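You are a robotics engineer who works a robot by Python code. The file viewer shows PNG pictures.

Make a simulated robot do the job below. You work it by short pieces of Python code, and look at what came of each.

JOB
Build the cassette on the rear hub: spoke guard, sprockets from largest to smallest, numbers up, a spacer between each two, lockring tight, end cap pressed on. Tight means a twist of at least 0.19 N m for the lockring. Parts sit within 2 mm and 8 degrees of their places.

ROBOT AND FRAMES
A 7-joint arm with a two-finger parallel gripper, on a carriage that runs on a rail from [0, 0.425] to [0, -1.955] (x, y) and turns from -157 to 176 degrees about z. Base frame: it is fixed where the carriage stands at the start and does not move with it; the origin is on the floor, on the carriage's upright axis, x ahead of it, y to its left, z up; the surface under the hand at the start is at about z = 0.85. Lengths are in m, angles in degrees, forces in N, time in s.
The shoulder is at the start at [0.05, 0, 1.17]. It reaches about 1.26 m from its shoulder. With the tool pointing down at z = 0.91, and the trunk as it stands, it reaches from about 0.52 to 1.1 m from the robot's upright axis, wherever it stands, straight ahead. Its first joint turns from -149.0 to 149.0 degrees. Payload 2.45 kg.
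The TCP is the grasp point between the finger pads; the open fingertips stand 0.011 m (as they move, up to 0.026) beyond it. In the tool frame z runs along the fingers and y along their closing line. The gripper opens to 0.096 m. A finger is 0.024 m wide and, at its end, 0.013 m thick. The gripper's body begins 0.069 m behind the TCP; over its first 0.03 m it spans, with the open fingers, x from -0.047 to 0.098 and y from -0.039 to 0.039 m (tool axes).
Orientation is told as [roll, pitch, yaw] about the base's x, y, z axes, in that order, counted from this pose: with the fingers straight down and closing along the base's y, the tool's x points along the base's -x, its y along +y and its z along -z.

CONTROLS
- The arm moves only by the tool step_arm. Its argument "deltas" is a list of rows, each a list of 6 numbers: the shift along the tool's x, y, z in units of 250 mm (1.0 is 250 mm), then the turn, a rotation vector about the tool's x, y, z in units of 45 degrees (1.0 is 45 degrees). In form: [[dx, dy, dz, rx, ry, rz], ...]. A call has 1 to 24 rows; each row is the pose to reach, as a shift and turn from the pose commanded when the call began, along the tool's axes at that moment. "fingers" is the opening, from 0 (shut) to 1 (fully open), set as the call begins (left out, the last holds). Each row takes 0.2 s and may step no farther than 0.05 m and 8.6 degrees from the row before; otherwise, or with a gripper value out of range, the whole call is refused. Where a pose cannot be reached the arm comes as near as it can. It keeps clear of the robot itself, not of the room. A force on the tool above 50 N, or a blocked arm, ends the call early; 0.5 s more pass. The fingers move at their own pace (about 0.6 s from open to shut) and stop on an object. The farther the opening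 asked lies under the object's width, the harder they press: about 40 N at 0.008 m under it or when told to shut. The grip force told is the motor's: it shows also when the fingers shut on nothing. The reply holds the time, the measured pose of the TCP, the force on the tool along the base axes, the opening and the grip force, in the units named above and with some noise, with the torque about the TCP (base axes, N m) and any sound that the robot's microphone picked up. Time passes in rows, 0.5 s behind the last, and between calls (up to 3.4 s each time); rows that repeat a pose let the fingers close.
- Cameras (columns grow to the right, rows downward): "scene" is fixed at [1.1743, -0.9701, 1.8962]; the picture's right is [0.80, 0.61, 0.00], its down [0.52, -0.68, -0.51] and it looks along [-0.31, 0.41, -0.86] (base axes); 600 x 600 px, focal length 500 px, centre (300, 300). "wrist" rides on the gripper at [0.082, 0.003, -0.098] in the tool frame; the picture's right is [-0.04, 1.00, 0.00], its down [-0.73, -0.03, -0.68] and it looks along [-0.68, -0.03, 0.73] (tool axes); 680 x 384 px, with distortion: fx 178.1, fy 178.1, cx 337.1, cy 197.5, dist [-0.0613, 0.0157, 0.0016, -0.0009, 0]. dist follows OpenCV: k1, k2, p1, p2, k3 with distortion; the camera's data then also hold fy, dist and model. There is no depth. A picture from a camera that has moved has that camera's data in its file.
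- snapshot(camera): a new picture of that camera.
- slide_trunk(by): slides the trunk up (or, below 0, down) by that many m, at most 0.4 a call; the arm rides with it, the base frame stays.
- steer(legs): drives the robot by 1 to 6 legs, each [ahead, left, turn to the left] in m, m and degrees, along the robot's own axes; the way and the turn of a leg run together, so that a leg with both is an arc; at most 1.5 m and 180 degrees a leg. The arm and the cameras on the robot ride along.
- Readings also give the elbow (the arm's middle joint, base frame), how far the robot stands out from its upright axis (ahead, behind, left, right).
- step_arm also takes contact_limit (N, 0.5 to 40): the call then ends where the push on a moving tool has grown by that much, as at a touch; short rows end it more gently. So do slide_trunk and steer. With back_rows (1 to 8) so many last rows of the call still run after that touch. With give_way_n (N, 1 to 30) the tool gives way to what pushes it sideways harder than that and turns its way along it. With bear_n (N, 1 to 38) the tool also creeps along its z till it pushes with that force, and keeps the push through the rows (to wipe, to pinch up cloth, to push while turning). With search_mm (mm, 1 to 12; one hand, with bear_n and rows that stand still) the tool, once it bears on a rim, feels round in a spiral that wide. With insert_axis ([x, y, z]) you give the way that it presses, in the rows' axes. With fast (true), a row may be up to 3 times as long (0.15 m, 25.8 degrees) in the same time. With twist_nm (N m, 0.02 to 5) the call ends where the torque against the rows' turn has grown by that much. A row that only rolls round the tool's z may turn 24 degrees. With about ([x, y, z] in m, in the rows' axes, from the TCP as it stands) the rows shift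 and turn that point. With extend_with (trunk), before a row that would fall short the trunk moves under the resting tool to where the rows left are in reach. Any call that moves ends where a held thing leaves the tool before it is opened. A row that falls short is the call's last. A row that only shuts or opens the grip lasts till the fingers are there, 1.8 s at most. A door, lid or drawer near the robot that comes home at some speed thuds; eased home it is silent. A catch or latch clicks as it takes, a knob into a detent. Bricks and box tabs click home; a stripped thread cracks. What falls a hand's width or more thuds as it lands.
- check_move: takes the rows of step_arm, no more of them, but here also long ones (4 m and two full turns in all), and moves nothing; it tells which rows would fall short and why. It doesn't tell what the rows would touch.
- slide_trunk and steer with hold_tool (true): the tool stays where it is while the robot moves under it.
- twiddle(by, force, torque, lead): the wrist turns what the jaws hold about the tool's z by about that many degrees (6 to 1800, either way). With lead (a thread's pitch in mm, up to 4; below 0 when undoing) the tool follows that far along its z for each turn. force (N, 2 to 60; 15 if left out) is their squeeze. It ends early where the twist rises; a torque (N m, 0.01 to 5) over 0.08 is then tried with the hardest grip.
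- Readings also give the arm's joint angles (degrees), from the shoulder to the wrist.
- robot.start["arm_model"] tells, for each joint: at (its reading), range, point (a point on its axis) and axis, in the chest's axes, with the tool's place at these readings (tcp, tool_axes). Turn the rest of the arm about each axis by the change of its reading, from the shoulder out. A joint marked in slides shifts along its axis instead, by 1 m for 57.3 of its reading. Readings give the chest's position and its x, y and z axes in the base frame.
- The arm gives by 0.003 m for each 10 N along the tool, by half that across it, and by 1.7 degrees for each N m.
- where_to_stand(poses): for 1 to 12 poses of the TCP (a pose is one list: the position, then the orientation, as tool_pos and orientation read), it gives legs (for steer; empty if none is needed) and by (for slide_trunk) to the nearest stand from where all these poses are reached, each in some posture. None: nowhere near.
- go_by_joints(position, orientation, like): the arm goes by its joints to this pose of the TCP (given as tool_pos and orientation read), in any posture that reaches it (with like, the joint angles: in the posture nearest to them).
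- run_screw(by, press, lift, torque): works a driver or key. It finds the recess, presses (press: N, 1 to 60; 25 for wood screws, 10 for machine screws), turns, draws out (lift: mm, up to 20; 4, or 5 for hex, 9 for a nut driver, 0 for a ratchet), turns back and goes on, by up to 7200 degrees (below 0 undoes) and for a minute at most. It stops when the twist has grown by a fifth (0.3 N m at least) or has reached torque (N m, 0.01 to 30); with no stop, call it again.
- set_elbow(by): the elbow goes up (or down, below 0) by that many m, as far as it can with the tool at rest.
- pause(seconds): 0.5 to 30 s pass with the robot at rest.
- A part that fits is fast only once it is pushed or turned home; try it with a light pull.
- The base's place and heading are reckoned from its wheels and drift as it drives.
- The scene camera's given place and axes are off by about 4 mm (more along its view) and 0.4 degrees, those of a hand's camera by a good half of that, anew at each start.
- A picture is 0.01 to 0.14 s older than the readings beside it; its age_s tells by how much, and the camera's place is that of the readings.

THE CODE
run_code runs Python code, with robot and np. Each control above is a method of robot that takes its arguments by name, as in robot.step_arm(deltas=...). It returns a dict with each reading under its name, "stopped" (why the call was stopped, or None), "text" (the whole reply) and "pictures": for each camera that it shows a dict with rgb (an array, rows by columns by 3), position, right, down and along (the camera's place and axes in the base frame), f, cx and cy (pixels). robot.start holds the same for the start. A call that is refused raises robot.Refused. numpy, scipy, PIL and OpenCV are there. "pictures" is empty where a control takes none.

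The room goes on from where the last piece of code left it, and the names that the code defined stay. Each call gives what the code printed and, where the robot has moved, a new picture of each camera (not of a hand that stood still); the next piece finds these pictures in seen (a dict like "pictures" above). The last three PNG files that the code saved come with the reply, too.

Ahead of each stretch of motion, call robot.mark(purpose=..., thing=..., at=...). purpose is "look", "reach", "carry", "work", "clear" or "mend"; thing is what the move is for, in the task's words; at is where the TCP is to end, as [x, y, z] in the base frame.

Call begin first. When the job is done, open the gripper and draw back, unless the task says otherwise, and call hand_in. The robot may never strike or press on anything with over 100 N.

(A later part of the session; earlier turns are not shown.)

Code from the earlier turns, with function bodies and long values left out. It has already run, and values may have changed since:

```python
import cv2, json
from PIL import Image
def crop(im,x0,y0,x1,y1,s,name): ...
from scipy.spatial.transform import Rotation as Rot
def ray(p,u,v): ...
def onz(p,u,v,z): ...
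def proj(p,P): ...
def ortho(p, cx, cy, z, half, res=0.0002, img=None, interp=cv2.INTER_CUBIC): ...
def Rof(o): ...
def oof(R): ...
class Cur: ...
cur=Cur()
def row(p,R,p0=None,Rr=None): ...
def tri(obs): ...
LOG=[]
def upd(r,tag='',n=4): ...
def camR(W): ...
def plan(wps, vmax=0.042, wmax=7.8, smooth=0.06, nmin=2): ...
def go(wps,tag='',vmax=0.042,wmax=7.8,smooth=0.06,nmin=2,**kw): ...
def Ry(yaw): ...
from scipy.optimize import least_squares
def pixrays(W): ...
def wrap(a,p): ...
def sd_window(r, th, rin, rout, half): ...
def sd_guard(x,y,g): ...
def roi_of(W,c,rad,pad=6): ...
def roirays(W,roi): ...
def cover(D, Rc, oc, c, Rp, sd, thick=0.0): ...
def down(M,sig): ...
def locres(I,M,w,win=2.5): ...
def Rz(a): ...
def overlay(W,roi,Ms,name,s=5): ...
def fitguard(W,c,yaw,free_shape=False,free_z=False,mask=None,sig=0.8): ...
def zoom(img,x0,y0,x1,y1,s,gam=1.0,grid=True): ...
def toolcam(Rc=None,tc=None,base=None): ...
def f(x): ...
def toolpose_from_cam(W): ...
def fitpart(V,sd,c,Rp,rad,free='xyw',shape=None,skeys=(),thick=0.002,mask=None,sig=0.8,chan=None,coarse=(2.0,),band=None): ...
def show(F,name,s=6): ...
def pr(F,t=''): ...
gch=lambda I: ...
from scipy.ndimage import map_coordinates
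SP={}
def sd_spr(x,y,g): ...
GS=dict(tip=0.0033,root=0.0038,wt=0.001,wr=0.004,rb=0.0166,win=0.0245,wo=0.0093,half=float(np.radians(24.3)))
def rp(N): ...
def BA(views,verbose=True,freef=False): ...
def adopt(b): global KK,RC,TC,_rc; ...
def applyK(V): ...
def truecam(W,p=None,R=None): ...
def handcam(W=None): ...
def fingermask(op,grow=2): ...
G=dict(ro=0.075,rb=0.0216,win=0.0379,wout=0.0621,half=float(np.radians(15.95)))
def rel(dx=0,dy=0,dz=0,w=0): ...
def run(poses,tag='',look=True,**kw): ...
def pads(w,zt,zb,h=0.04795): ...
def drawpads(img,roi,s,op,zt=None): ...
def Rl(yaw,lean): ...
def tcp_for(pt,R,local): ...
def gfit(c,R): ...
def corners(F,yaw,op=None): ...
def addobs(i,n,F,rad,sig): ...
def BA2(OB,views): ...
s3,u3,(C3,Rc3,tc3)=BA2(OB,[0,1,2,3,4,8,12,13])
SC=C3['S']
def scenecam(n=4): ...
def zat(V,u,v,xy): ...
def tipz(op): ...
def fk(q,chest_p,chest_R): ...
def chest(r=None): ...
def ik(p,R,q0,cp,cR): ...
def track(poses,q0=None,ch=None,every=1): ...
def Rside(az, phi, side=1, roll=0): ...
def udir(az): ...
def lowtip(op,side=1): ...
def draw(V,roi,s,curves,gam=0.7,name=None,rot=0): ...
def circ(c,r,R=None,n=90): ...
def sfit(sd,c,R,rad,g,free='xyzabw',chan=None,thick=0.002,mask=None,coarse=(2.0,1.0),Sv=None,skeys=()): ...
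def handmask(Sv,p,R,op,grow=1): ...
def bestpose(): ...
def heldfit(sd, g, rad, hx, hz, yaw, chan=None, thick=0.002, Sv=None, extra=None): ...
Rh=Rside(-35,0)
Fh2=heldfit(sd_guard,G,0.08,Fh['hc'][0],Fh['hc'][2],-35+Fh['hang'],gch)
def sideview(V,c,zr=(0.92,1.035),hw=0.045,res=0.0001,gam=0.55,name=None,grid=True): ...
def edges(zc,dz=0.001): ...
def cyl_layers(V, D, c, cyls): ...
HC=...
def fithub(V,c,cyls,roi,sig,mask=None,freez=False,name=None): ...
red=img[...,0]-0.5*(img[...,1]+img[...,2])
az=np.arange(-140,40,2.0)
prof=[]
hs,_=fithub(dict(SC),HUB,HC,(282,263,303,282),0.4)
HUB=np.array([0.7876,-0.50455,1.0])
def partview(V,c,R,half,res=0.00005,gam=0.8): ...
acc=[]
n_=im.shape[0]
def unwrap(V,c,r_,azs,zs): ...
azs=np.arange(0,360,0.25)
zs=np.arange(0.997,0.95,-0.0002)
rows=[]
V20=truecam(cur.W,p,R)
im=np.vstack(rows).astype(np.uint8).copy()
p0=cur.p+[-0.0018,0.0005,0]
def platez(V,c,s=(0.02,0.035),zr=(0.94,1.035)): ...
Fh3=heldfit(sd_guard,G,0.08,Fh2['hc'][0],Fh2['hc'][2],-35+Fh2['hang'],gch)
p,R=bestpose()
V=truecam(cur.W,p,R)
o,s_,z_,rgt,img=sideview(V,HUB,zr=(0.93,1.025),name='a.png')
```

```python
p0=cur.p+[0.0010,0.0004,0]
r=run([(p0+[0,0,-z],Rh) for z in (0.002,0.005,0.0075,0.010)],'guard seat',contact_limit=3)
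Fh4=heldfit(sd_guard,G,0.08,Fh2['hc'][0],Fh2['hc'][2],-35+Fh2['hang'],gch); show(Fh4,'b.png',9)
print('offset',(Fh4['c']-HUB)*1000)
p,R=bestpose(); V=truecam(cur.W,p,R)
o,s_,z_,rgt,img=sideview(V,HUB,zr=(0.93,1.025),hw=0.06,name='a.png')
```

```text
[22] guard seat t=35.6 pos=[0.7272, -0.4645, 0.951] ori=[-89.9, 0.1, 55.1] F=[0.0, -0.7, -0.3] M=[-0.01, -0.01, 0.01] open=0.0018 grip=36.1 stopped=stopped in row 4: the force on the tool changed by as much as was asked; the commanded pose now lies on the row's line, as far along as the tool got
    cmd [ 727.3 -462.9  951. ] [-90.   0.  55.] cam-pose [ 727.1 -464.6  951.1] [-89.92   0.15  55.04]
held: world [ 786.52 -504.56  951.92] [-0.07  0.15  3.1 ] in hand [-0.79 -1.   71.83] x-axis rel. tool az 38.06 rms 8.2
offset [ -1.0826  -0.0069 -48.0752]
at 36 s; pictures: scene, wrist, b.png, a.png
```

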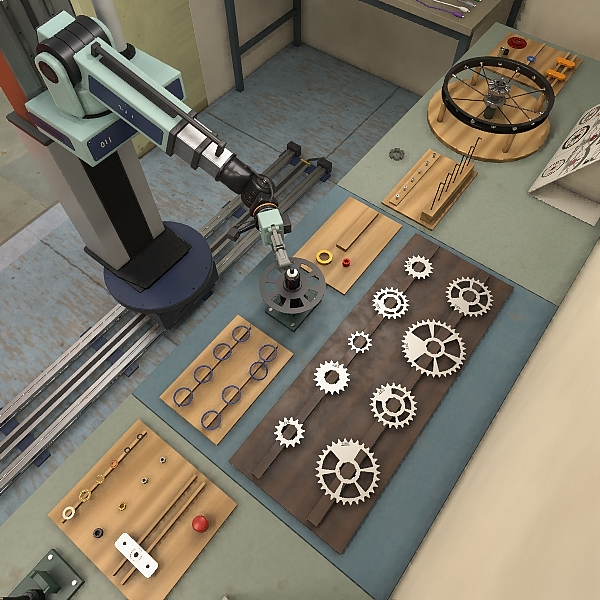

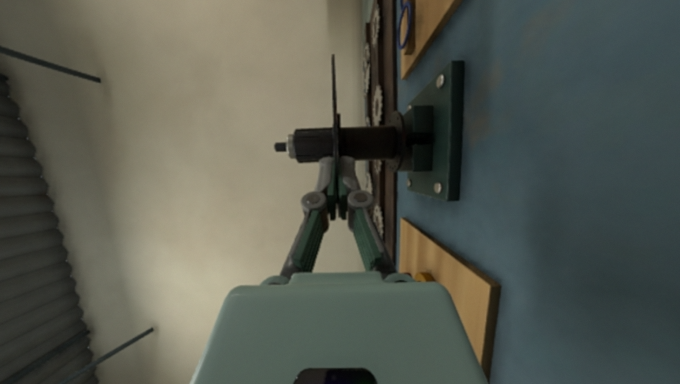

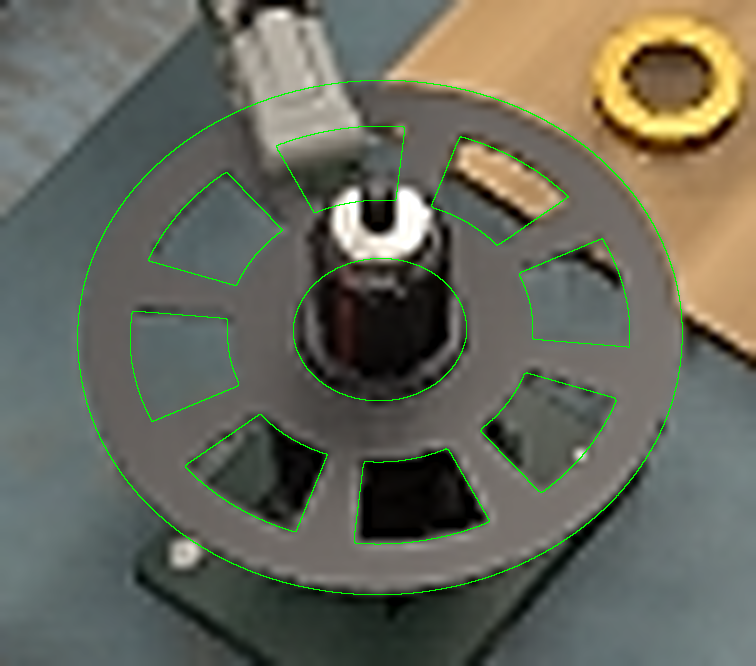

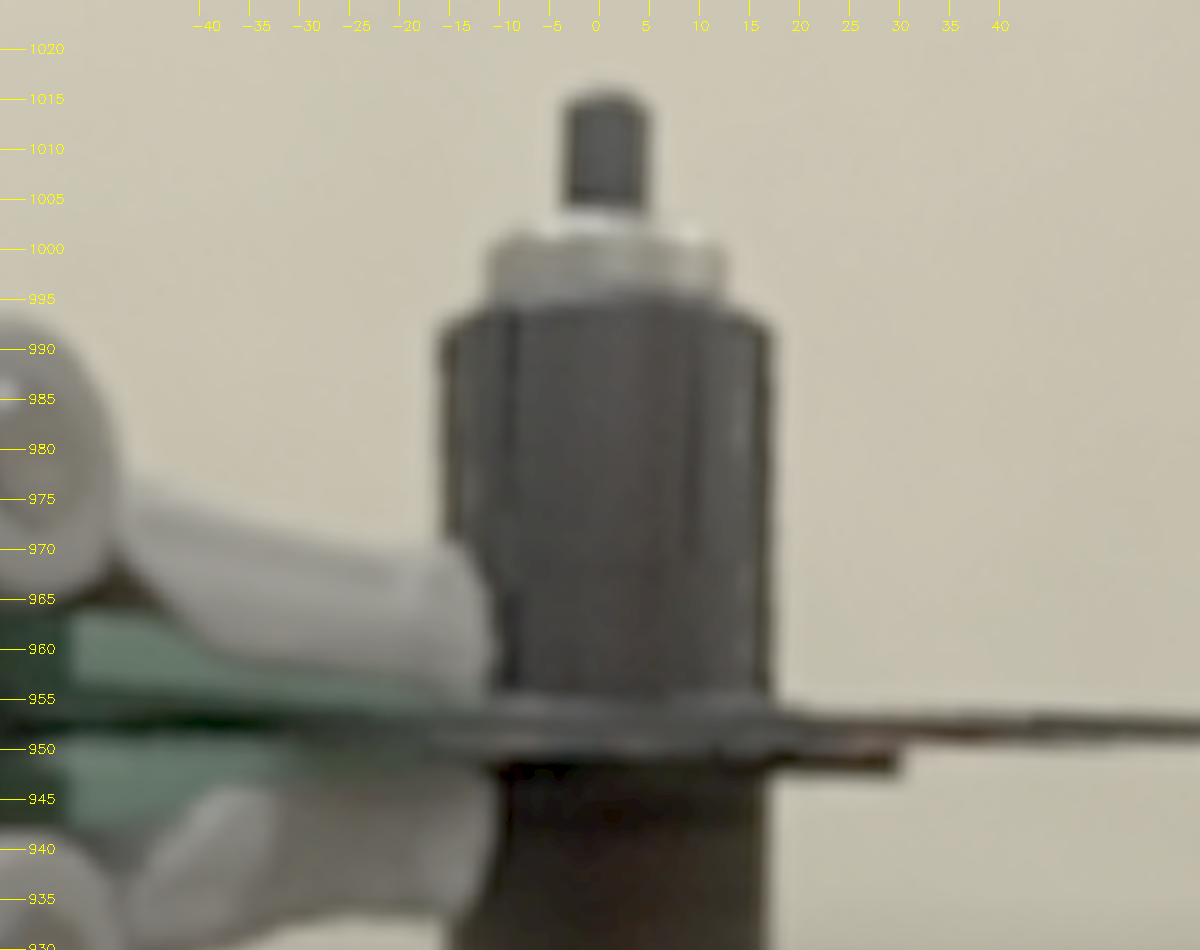

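```python
def gripper_pts(op):
    h=op/2; zt=tipz(op); P={}
    def box(xs,ys,zs,n=(3,2,6)): return np.array([[x,y,z] for x in np.linspace(*xs,n[0]) for y in np.linspace(*ys,n[1]) for z in np.linspace(*zs,n[2])])
    P['finger']=np.vstack([box((-.012,.012),(s*h,s*(h+.013)),(zt,zt-.042),(5,2,15)) for s in (-1,1)])
    a=np.linspace(0,2*np.pi,16,endpoint=False)
    P['knuckle']=np.array([[x,s*(h+.0137)+.0078*np.cos(t),zt-.047+.0078*np.sin(t)] for s in (-1,1) for x in (-.013,0,.013) for t in a])
    P['link']=np.array([[x,s*((h+.0215)*(1-t)+.034*t),(zt-.047)*(1-t)-.069*t] for s in (-1,1) for x in (-.012,0,.012) for t in np.linspace(0,1,10)])
    P['body']=np.vstack([box((-.03,.03),(-.039,.039),(-.069,-.125),(7,5,7)),box((-.048,-.03),(-.025,.025),(-.069,-.125),(2,3,5)),box((-.02,.02),(-.02,.02),(-.058,-.069),(5,5,2))])
    P['cam']=np.vstack([box((.066,.1),(-.017,.02),(-.08,-.118),(3,3,3)),box((.03,.08),(-.008,.008),(-.115,-.135),(5,2,2))])
    P['wrist']=np.array([[r*np.cos(t),r*np.sin(t),z] for r,z in [(.04,-.125),(.042,-.145),(.045,-.165),(.055,-.19),(.06,-.217),(.05,-.25)] for t in a])
    return P
OBST={}
for n,sp in SP.items(): OBST[n]=('c',sp['c'][:2].copy(),rp(sp['N'])+0.0035,0.8703,0.8727)
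OBST.update(hub=('c',HUB[:2],0.0175,0.85,1.0),axle=('c',HUB[:2],0.005,0.85,1.015),guard=('c',HUB[:2],0.075,0.9495,0.952),
  table=('b',(0.645,1.25),(-2,0.5),(0,0.8523)),board=('b',(0.905,1.181),(-0.87,-0.137),(0,0.8583)),board2=('b',(0.697,0.868),(-0.404,-0.14),(0,0.8583)),board3=('b',(0.697,0.868),(-0.87,-0.60),(0,0.8583)),
  railF=('b',(1.0975,1.1215),(-0.86,-0.146),(0,0.8703)),railN=('b',(0.961,0.981),(-0.86,-0.146),(0,0.8703)),wall=('b',(1.235,2),(-2,1),(0,3)),
  spacers=('b',(0.715,0.853),(-0.86,-0.61),(0,0.874)),small=('b',(0.74,0.835),(-0.375,-0.14),(0,0.873)))
def odist(P,o):
    if o[0]=='c': d=np.stack([np.hypot(P[:,0]-o[1][0],P[:,1]-o[1][1])-o[2],np.maximum(o[3]-P[:,2],P[:,2]-o[4])],1)
    else: d=np.stack([np.maximum(o[k+1][0]-P[:,k],P[:,k]-o[k+1][1]) for k in range(3)],1)
    return (np.linalg.norm(np.maximum(d,0),axis=1)+np.minimum(d.max(1),0)).min()
def clearance(poses,op,skip=(),lim=0.012,start=None,held=None):
    GP=gripper_pts(op); res={}; seq=[(cur.p,cur.R) if start is None else start]+list(poses); cp,cR=chest(); sh=cp+cR@[0.05,0,0]
    if held is not None: GP['held']=held
    for i,((pa,Ra),(pb,Rb)) in enumerate(zip(seq[:-1],seq[1:])):
        for t in (0.25,0.5,0.75,1):
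            p=pa+t*(pb-pa); R=Ra@Rot.from_rotvec(t*Rot.from_matrix(Ra.T@Rb).as_rotvec()).as_matrix()
            parts={k:p+v@R.T for k,v in GP.items()}; w=p-0.2166*R[:,2]; ax=(sh-w)/np.linalg.norm(sh-w)
            parts['arm']=w+np.linspace(0,0.4,21)[:,None]*ax
            for k,P in parts.items():
                for n,o in OBST.items():
                    if n in skip: continue
                    d=odist(P,o)-(0.055 if k=='arm' else 0)
                    if d<lim and d<res.get((k,n),(1,))[0]: res[(k,n)]=(d,i)
    print('clearance:',{f'{k}-{n}':(round(d*1000,1),i) for (k,n),(d,i) in sorted(res.items(),key=lambda x:x[1][0])})
def sidepose(c,az,r_,z,phi,op,side=1):
    R=Rside(az,phi,side); t=np.array(c)-udir(az)*r_; t[2]=z; return tcp_for(t,R,lowtip(op,side)),R
OP=0.036; cA=SP['A']['c']; AZ=-20
pre=sidepose(cA,AZ,0.076,0.8750,29,OP)
back=cur.p-udir(-35)*0.045+[0.0008,0,0]
ps1=plan([(back,Rh),(np.array([0.72,-0.35,0.99]),Rside(-28,8)),(np.array([0.88,-0.315,0.985]),Rside(-22,22)),(pre[0]-0.03*pre[1][:,2]+[0,0,0.012],pre[1]),pre],smooth=0.03)
clearance(ps1,OP); q=track(ps1,every=3); print(robot.check_move(deltas=[row(p,R) for p,R in ps1])['text'])
push=[sidepose(cA,AZ,r_,0.8745,29,OP) for r_ in (0.07,0.064,0.058,0.052,0.0465,0.0465,0.0515)]
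clearance(push,OP,skip='A',start=pre)
ins=[sidepose(cA,AZ,r_,z,ph_,OP) for r_,z,ph_ in ((0.046,0.8735,25),(0.040,0.873,20),(0.034,0.873,18),(0.028,0.873,18),(0.021,0.873,18))]
clearance(ins,OP,skip='A',start=push[-1])
```

```text
clearance: {'finger-E': (np.float64(1.1), 13), 'finger-A': (np.float64(4.3), 13), 'finger-board': (np.float64(5.3), 13), 'knuckle-E': (np.float64(5.4), 13), 'link-E': (np.float64(6.3), 13), 'knuckle-railN': (np.float64(10.0), 13), 'link-railN': (np.float64(10.2), 13), 'finger-table': (np.float64(11.3), 13)}
0 [ 0.716 -0.455  0.951] [  -9.   66.    2.    2. -113.  -49.   33.] wrist [ 0.539 -0.331  0.951]
3 [ 0.715 -0.367  0.982] [-17.  72.   2.   2. -99. -46.  19.] wrist [ 0.527 -0.262  1.006]
6 [ 0.817 -0.329  0.987] [-16.  79.   4.   4. -78. -39.  -2.] wrist [ 0.628 -0.243  1.048]
9 [ 0.926 -0.334  0.964] [-12.  81.   7.   7. -60. -35. -21.] wrist [ 0.743 -0.262  1.054]
12 [ 1.016 -0.37   0.913] [ -8.  79.  10.  10. -50. -31. -30.] wrist [ 0.838 -0.305  1.018]
13 [ 1.025 -0.373  0.904] [ -8.  79.  10.  10. -51. -31. -30.] wrist [ 0.847 -0.308  1.009]
every row is in reach
clearance: {'finger-E': (np.float64(1.5), 0), 'finger-board': (np.float64(4.8), 0), 'knuckle-E': (np.float64(4.9), 0), 'link-E': (np.float64(5.8), 0), 'knuckle-railN': (np.float64(10.7), 0), 'finger-table': (np.float64(10.8), 0), 'link-railN': (np.float64(10.9), 0)}
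clearance: {'link-E': (np.float64(0.7), 2), 'finger-board': (np.float64(2.3), 2), 'knuckle-E': (np.float64(2.4), 1), 'finger-railF': (np.float64(3.9), 4), 'finger-table': (np.float64(8.3), 2), 'knuckle-board': (np.float64(8.4), 2), 'link-board': (np.float64(8.8), 2), 'body-E': (np.float64(9.8), 2)}
at 36 s; pictures: scene, wrist
```

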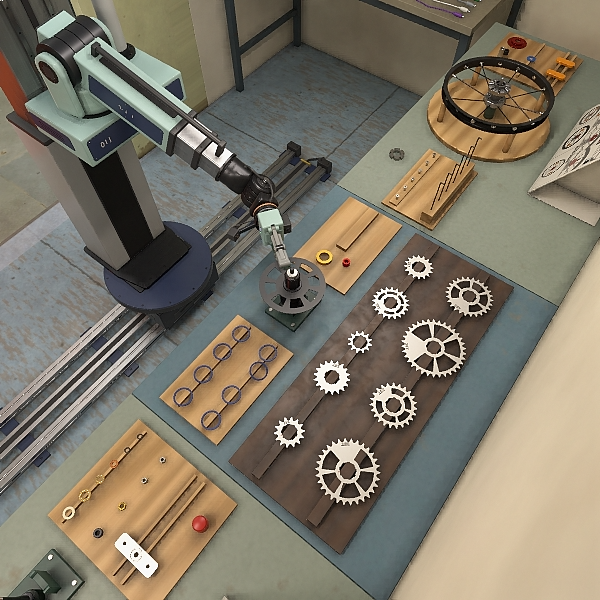

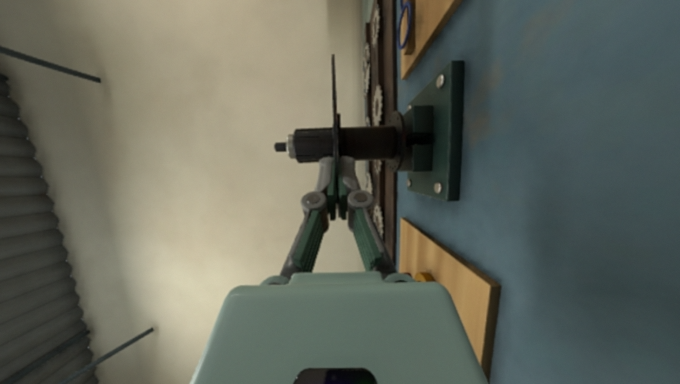

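```python
r=run([(cur.p+[0.0010,0.0001,-0.0003],Rh)],'centre guard',look=False)
robot.mark(purpose='clear',thing='spoke guard',at=list(back))
r=run([rel()],'release guard',fingers=OP/0.096,look=False)
pre=sidepose(cA,AZ,0.076,0.8760,33,OP)
ps1=plan([(back,Rh),(np.array([0.72,-0.35,0.99]),Rside(-28,8)),(np.array([0.88,-0.315,0.99]),Rside(-22,24)),(pre[0]-0.03*pre[1][:,2]+[0,0,0.014],pre[1]),pre],smooth=0.03)
clearance(ps1,OP)
robot.mark(purpose='reach',thing='largest sprocket (34 teeth)',at=list(pre[0]))
r=run(ps1,'before 34T')
Sv=scenecam()
def hubmask(Sv,z0=0.953,r_=0.0185):
    m=np.ones(Sv['rgb'].shape[:2],np.uint8)
    P=np.vstack([circ(np.r_[HUB[:2],z0],r_),circ(np.r_[HUB[:2],0.995],r_),circ(np.r_[HUB[:2],1.016],0.006)])
    cv2.fillConvexPoly(m,cv2.convexHull(proj(Sv,P).round().astype(np.int32)),0); return cv2.erode(m,np.ones((3,3),np.uint8))
F=sfit(sd_guard,np.r_[HUB[:2],0.9517],Rz(3),0.08,G,'xyabw',gch,mask=hubmask(Sv),Sv=Sv); pr(F); print((F['c']-HUB)*1000)
Image.fromarray(zoom(Sv['rgb'],250,220,480,400,6,0.8)).save('b.png')
V=truecam(cur.W)
draw(V,(270,15,410,230),6,[(circ(cA,rp(34)+0.0033),(0,255,0)),(circ(SP['E']['c'],rp(20)+0.0033),(255,0,0))],name='a.png',rot=-1);
```

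```text
[23] centre guard t=36.0 pos=[0.7273, -0.464, 0.9503] ori=[-90.0, 0.1, 55.1] F=[0.0, 0.9, 1.3] M=[-0.03, -0.13, 0.02] open=0.0018 grip=36.4 stopped=None
    cmd [ 728.3 -462.8  950.7] [-90.   0.  55.] cam-pose [ 728.1 -463.1  950.5] [-89.99   0.26  55.08]
[24] release guard t=36.8 pos=[0.728, -0.4637, 0.9504] ori=[-89.6, -0.1, 55.0] F=[-0.1, -0.2, 0.0] M=[-0.03, -0.02, 0.01] open=0.0361 grip=0.0 stopped=None
    ['mean force: [-0.29, 0.45, 1.23]']
    cmd [ 728.3 -462.8  950.7] [-90.   0.  55.] cam-pose [ 728.1 -464.2  951.1] [-89.57  -0.02  55.02]
clearance: {'finger-E': (np.float64(3.1), 13), 'finger-A': (np.float64(4.9), 13), 'finger-board': (np.float64(6.8), 13), 'knuckle-E': (np.float64(9.7), 13), 'link-E': (np.float64(10.9), 13)}
[25] before 34T t=40.1 pos=[1.0262, -0.3719, 0.9026] ori=[-56.8, 0.1, 70.1] F=[0.2, 0.3, 0.2] M=[-0.01, 0.07, -0.02] open=0.0361 grip=0.0 stopped=None
    cmd [1027.2 -373.8  905.5] [-57.   0.  70.] cam-pose [1025.6 -373.   900.8] [-56.68   0.01  70.1 ]
 [ 787.66 -504.15  951.7 ] [-0.96 -0.87  2.89] rms 5.35 {'ro': 75.0, 'rb': 21.6, 'win': 37.9, 'wout': 62.1, 'half': 15.95}
[  0.0646   0.404  -48.3   ]
at 40 s; pictures: scene, wrist, b.png, a.png
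```

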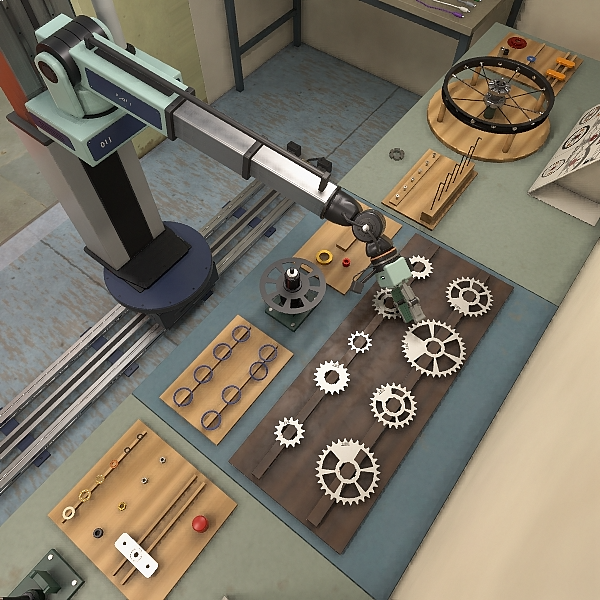

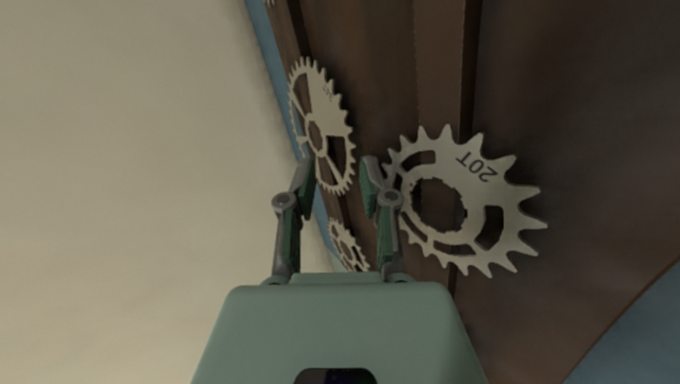

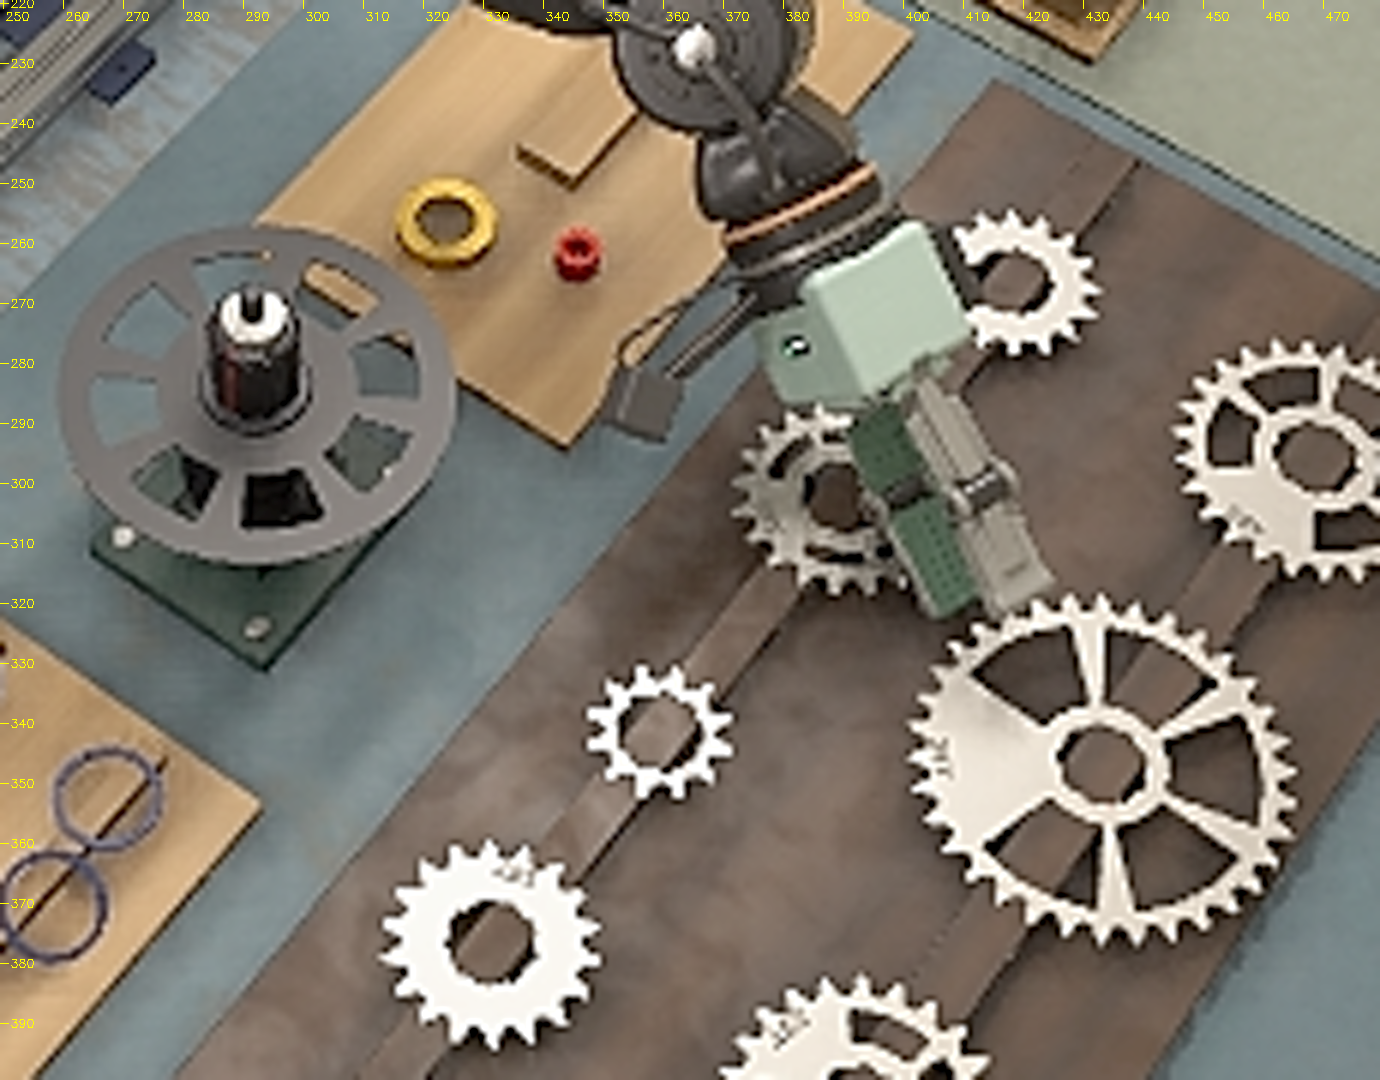

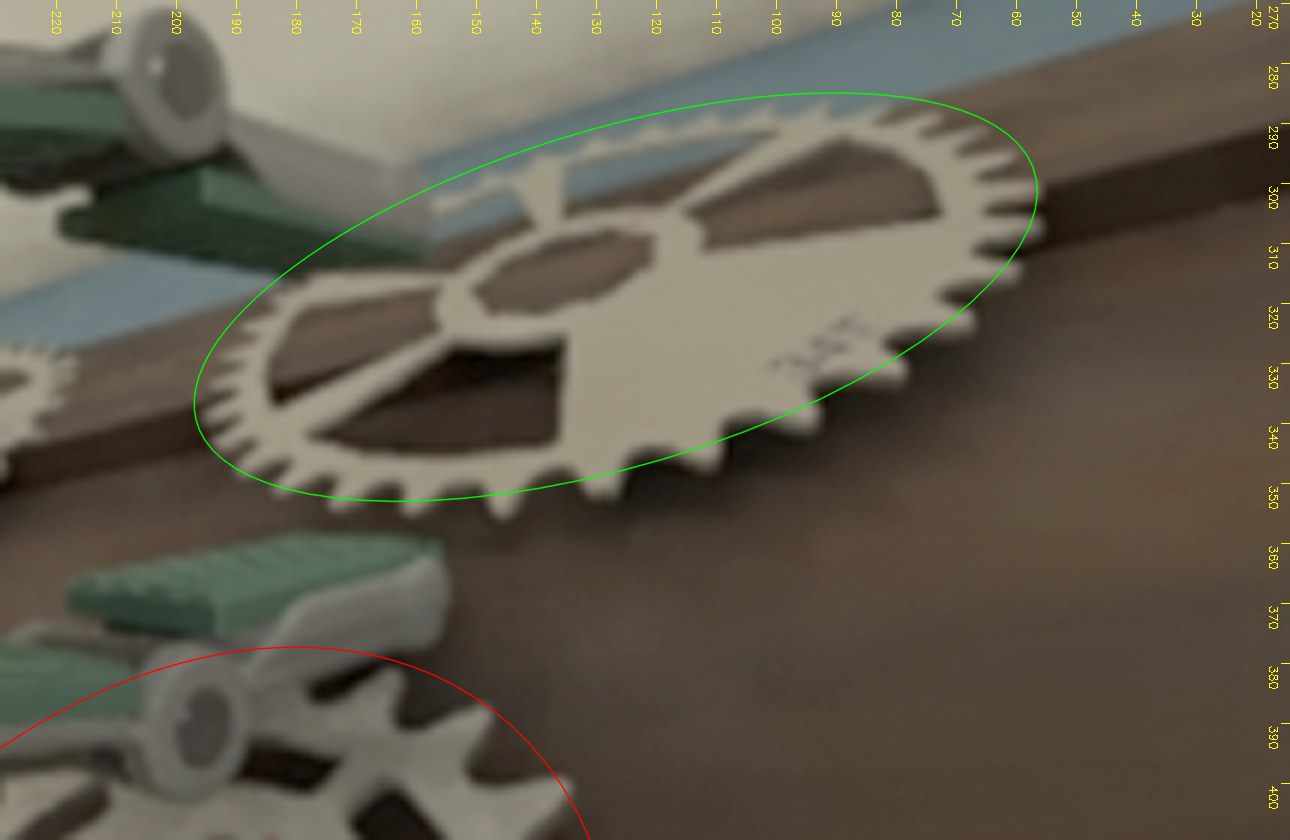

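```python
def look(n=4):
    ws=[robot.snapshot(camera='wrist')['pictures']['wrist'] for i in range(n)]
    W=dict(ws[0]); W['rgb']=np.mean([w['rgb'] for w in ws],0).round().astype(np.uint8)
    W.update(p=cur.W['p'],R=cur.W['R'],opening=cur.W['opening'],tag='relook'); 
    q,Q=toolpose_from_cam(W); print('relook',(q*1000).round(1),oof(Q).round(2),[w['age_s'] for w in ws],'img diff',np.abs(W['rgb'].astype(float)-cur.W['rgb']).mean().round(2))
    cur.W=W; return W
W=look()
def wfit(n,c=None,R=None,free='xyzabw',coarse=(3.0,1.8),V=None,mask=None,thick=0.0):
    V=truecam(cur.W) if V is None else V; sp=SP[n]; m=fingermask(V['opening'])
    F=fitpart(V,sd_spr,sp['c'] if c is None else c,Rz(sp['yaw']) if R is None else R,rp(sp['N'])+0.01,free,dict(GS,N=sp['N']),(),thick=thick,sig=0.9,coarse=coarse,mask=m if mask is None else m*mask)
    F['hc']=V['tR'].T@(F['c']-V['tp']); F['hR']=V['tR'].T@F['R']
    print(n,(F['c']*1000).round(2),F['ori'].round(2),'vs stored',((F['c']-sp['c'])*1000).round(2),'rms',round(F['rms'],1)); return F
FA=wfit('A',SP['A']['c']-[0,0,0.003]); FE=wfit('E',SP['E']['c']-[0,0,0.003]); show(FE,'a.png',5); show(FA,'b.png',7)
Sv=scenecam()
for n in 'AE':
    sp=SP[n]; p,R=bestpose(); F=sfit(sd_spr,sp['c'],Rz(sp['yaw']),rp(sp['N'])+0.006,dict(GS,N=sp['N']),'xyw',thick=0,mask=handmask(Sv,p,R,OP,3),Sv=Sv,coarse=(1.0,)); print(n,(F['c']-sp['c'])*1000,F['ori'][2]-sp['yaw'])
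```

```text
relook [1025.6 -373.   900.8] [-56.68   0.01  70.1 ] [0.031, 0.031, 0.031, 0.031] img diff 1.59
A [1111.15 -404.65  869.84] [  0.08  -0.1  -54.94] vs stored [ 0.88 -0.64 -2.85] rms 5.6
E [ 971.44 -365.22  870.42] [ -0.54   0.7  -34.9 ] vs stored [ 0.4  -0.8  -2.26] rms 7.3
A [-0.0888 -0.0092  0.    ] 0.10199491154163809
E [ 0.1317 -0.4094  0.    ] -0.39173303250705516
at 40 s; pictures: a.png, b.png
```

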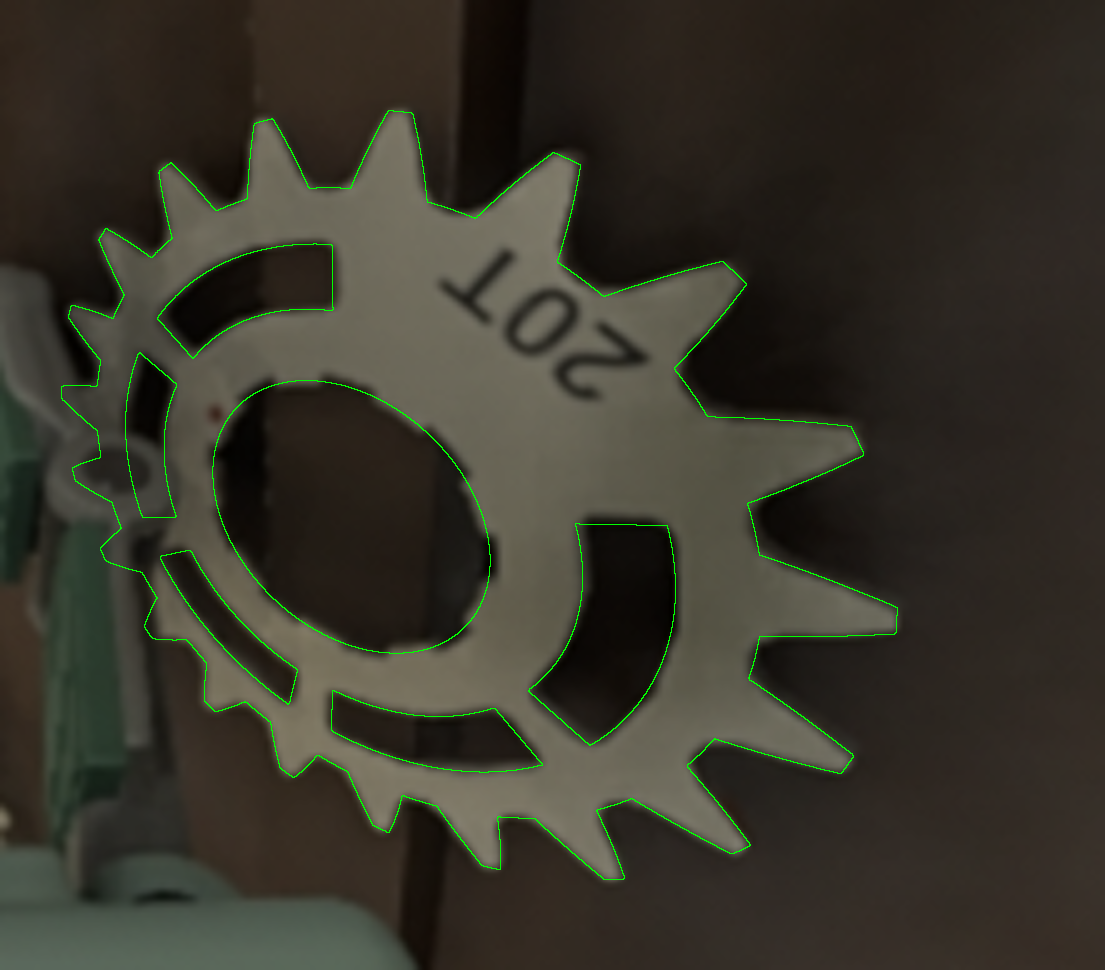

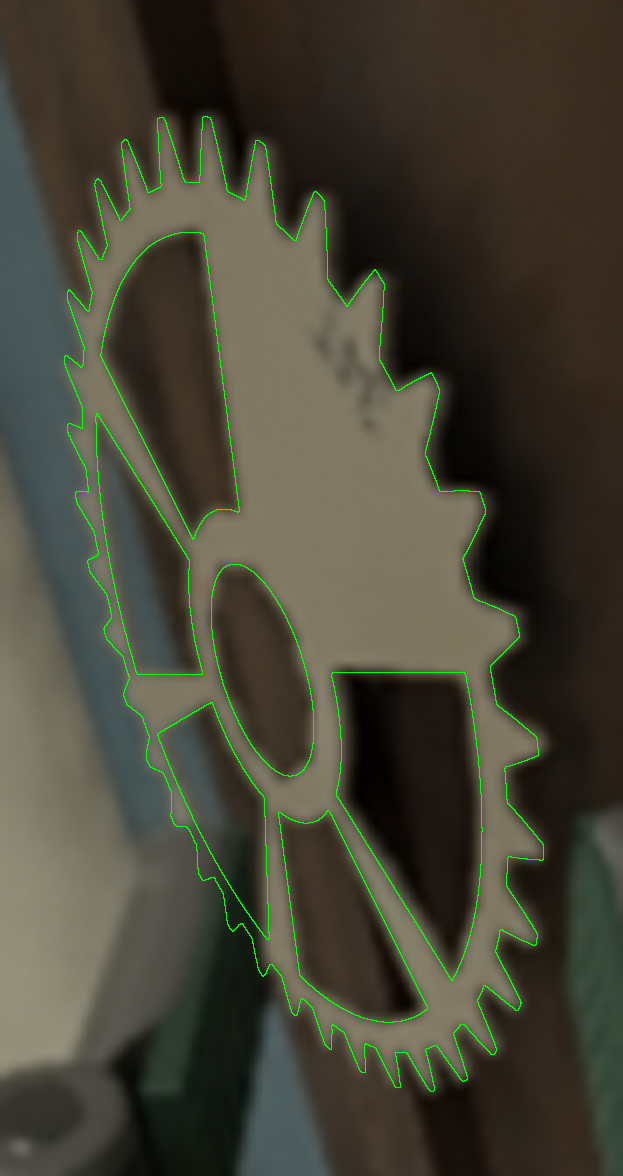

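```python
def sync(errs=None):
    q,Q=toolpose_from_cam(cur.W)
    cur.R=Rot.from_matrix(np.array([Q,Q,cur.mR,cur.R])).mean().as_matrix()
    cur.p=q-np.mean(errs,0) if errs is not None else 0.4*q+0.3*cur.mp+0.3*cur.p
    print('sync',(cur.p*1000).round(1),oof(cur.R).round(2))
sync([FA['c']-SP['A']['c'],FE['c']-SP['E']['c']])
push=[sidepose(cA,AZ,r_,z,ph_,OP) for r_,z,ph_ in ((0.071,0.8748,32),(0.066,0.8748,31),(0.061,0.8748,30),(0.056,0.8748,29),(0.051,0.8748,29),(0.0465,0.8748,29),(0.0465,0.8748,29),(0.0515,0.8748,29))]
clearance(push,OP,skip='A')
robot.mark(purpose='work',thing='largest sprocket (34 teeth)',at=list(push[-1][0]))
r=run(push,'nudge 34T',contact_limit=12)
Sv=scenecam(); p,R=bestpose()
F=sfit(sd_spr,cA+udir(AZ)*0.018,Rot.from_euler('y',6,degrees=True).as_matrix()@Rz(SP['A']['yaw']),0.08,dict(GS,N=34),'xyabw',thick=0,mask=handmask(Sv,p,R,OP),Sv=Sv,coarse=(3,2,1)); pr(dict(F,g={})); show(F,'b.png',9)
V=truecam(cur.W)
draw(V,(270,15,410,230),6,[(circ(F['c'],rp(34)+0.0033,F['R']),(0,255,0)),(circ(SP['E']['c'],rp(20)+0.0033),(255,0,0))],name='a.png',rot=-1);
```

```text
sync [1024.9 -372.3  903.3] [-56.79   0.03  70.07]
clearance: {'finger-E': (np.float64(1.3), 0), 'finger-board': (np.float64(4.8), 0), 'knuckle-E': (np.float64(5.2), 3), 'link-E': (np.float64(6.1), 3), 'finger-table': (np.float64(10.8), 0)}
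[26] nudge 34T t=42.2 pos=[1.0497, -0.385, 0.9053] ori=[-61.2, 0.0, 70.1] F=[-0.5, -0.3, 0.4] M=[0.02, 0.02, 0.01] open=0.0361 grip=0.1 stopped=None
    cmd [1048.3 -381.5  903.4] [-61.   0.  70.] cam-pose [1048.8 -385.9  904.5] [-61.31   0.07  70.1 ]
 [1130.28 -414.1   872.69] [ -9.36   5.53 -57.61] rms 24.73 {}
at 42 s; pictures: scene, wrist, b.png, a.png
```

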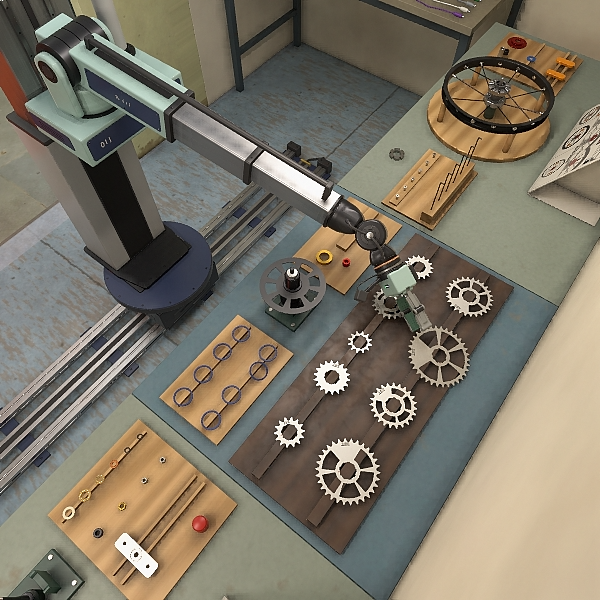

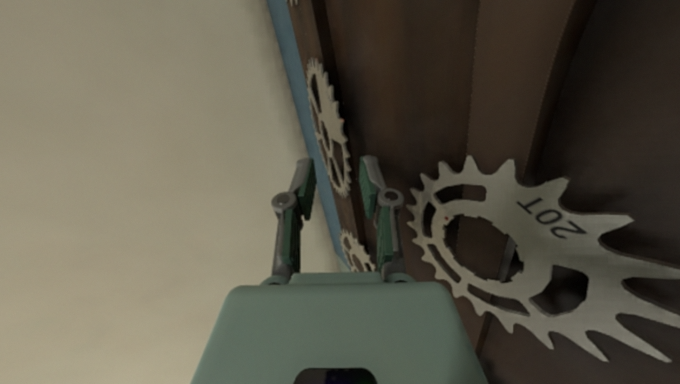

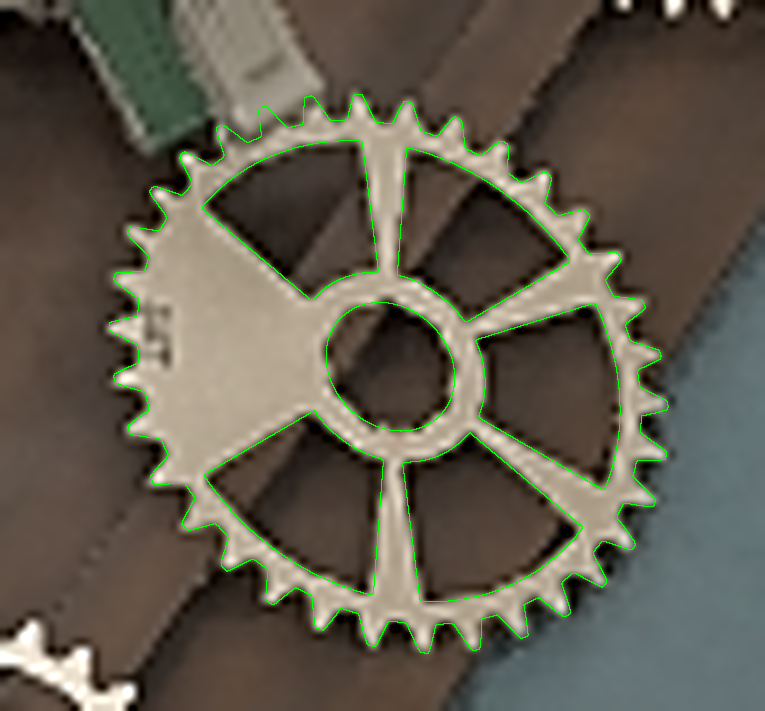

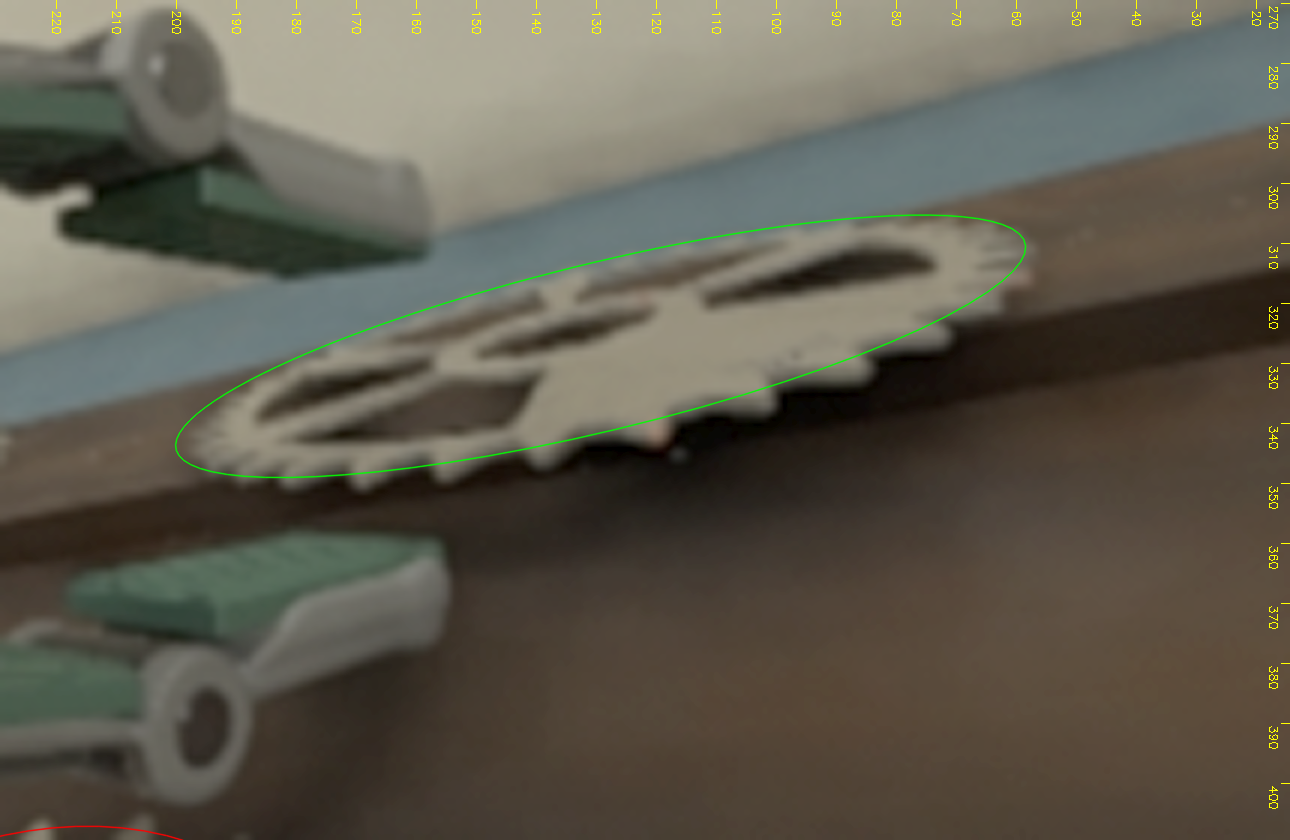

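```python
FE=wfit('E',coarse=(4,2.5,1.5)); eE=FE['c']-SP['E']['c']
V=truecam(cur.W); V['position']=V['position']-eE; V['tp']=V['tp']-eE; print('hand',V['tp']*1000)
FA=wfit('A',F['c']-[0,0,0.003],F['R'],V=V,coarse=(2.5,1.5)); show(FA,'a.png',7)
print('normal',FA['R'][:,2],np.degrees(np.arccos(FA['R'][2,2])))
Sv=scenecam(); p,R=bestpose()
F=sfit(sd_spr,FA['c'],FA['R'],0.08,dict(GS,N=34),'xyw',thick=0,mask=handmask(Sv,p,R,OP),Sv=Sv,coarse=(1,)); pr(dict(F,g={}))
tp=V['tp']+V['tR']@lowtip(OP); print('tip',tp*1000,'in plate frame',FA['R'].T@(tp-FA['c'])*1000,'az',np.degrees(np.arctan2(*(FA['c']-tp)[1::-1])))
```

```text
E [ 972.39 -367.05  872.64] [ -0.3    0.01 -34.91] vs stored [ 1.34 -2.63 -0.05] rms 8.0
hand [1047.4384 -383.2595  904.5297]
A [1129.73 -413.38  871.18] [ -8.91   5.65 -57.71] vs stored [19.46 -9.37 -1.51] rms 8.4
normal [0.183  0.0005 0.9831] 10.542793175622958
 [1130.22 -413.29  871.18] [ -8.91   5.66 -57.67] rms 24.70 {}
tip [1061.1243 -388.2491  876.0361] in plate frame [-58.0942 -43.8903  -7.7626] az -20.12182159532576
at 42 s; pictures: a.png
```

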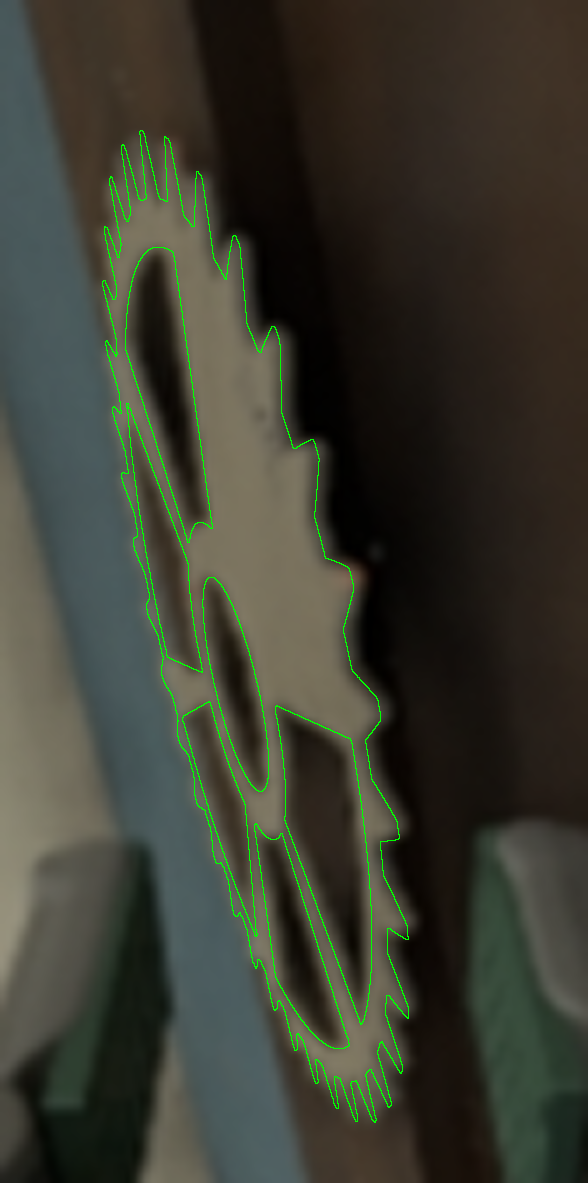

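```python
sync([eE]); cA2=FA['c'].copy()
ins=[sidepose(cA2,AZ,r_,z,ph_,OP) for r_,z,ph_ in ((0.068,0.8745,27.5),(0.062,0.8737,25),(0.056,0.8734,22),(0.050,0.8734,19),(0.045,0.8734,17),(0.0415,0.8734,16.5))]
clearance(ins,OP,skip='A')
robot.mark(purpose='reach',thing='largest sprocket (34 teeth)',at=list(ins[-1][0]))
r=run(ins,'slide in 34T',contact_limit=8)
draw(truecam(cur.W),(280,15,410,230),6,[],name='a.png',rot=-1)
Sv=scenecam(); p,R=bestpose()
F=sfit(sd_spr,FA['c'],FA['R'],0.08,dict(GS,N=34),'xyw',thick=0,mask=handmask(Sv,p,R,OP),Sv=Sv,coarse=(2,1)); pr(dict(F,g={}))
if not r['stopped'] and np.linalg.norm(F['c']-FA['c'])<0.005:
    r=run([rel()],'pinch 34T',fingers=0)
    draw(truecam(cur.W),(280,15,410,230),6,[],name='b.png',rot=-1)
    Fh=heldfit(sd_spr,dict(GS,N=34),0.08,0,0.068,-57.5,thick=0); show(Fh,'c.png',8)
```

```text
sync [1047.4 -383.3  904.5] [-61.2    0.03  70.08]
clearance: {'finger-board': (np.float64(2.6), 5), 'finger-railF': (np.float64(4.1), 5), 'link-E': (np.float64(4.7), 4), 'knuckle-E': (np.float64(5.0), 0), 'knuckle-board': (np.float64(7.6), 5), 'body-E': (np.float64(7.7), 5), 'link-board': (np.float64(7.8), 5), 'finger-table': (np.float64(8.6), 5), 'body-railN': (np.float64(11.9), 4)}
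[27] slide in 34T t=44.0 pos=[1.0749, -0.3926, 0.8977] ori=[-73.1, -0.2, 70.0] F=[-0.5, 0.0, 0.0] M=[0.02, -0.01, 0.03] open=0.0361 grip=0.2 stopped=None
    cmd [1071.7 -392.3  898.2] [-73.5   0.   70. ] cam-pose [1075.4 -392.9  897.7] [-73.24  -0.22  69.86]
 [1132.34 -413.82  871.18] [ -8.91   5.65 -57.71] rms 25.10 {}
[28] pinch 34T t=44.9 pos=[1.0749, -0.3926, 0.8974] ori=[-73.1, -0.3, 69.9] F=[-0.2, -1.0, 0.3] M=[-0.02, 0.04, 0.01] open=0.0021 grip=36.0 stopped=None
    ['mean force: [-0.19, -0.02, -0.1]']
    cmd [1071.7 -392.3  898.2] [-73.5   0.   70. ] cam-pose [1075.4 -392.9  897.5] [-73.21  -0.22  69.87]
held: world [1135.73 -414.95  878.96] [-10.25  13.37 -58.85] in hand [-0.17 -1.   68.09] x-axis rel. tool az -37.55 rms 24.6
at 45 s; pictures: scene, wrist, a.png, b.png, c.png
```

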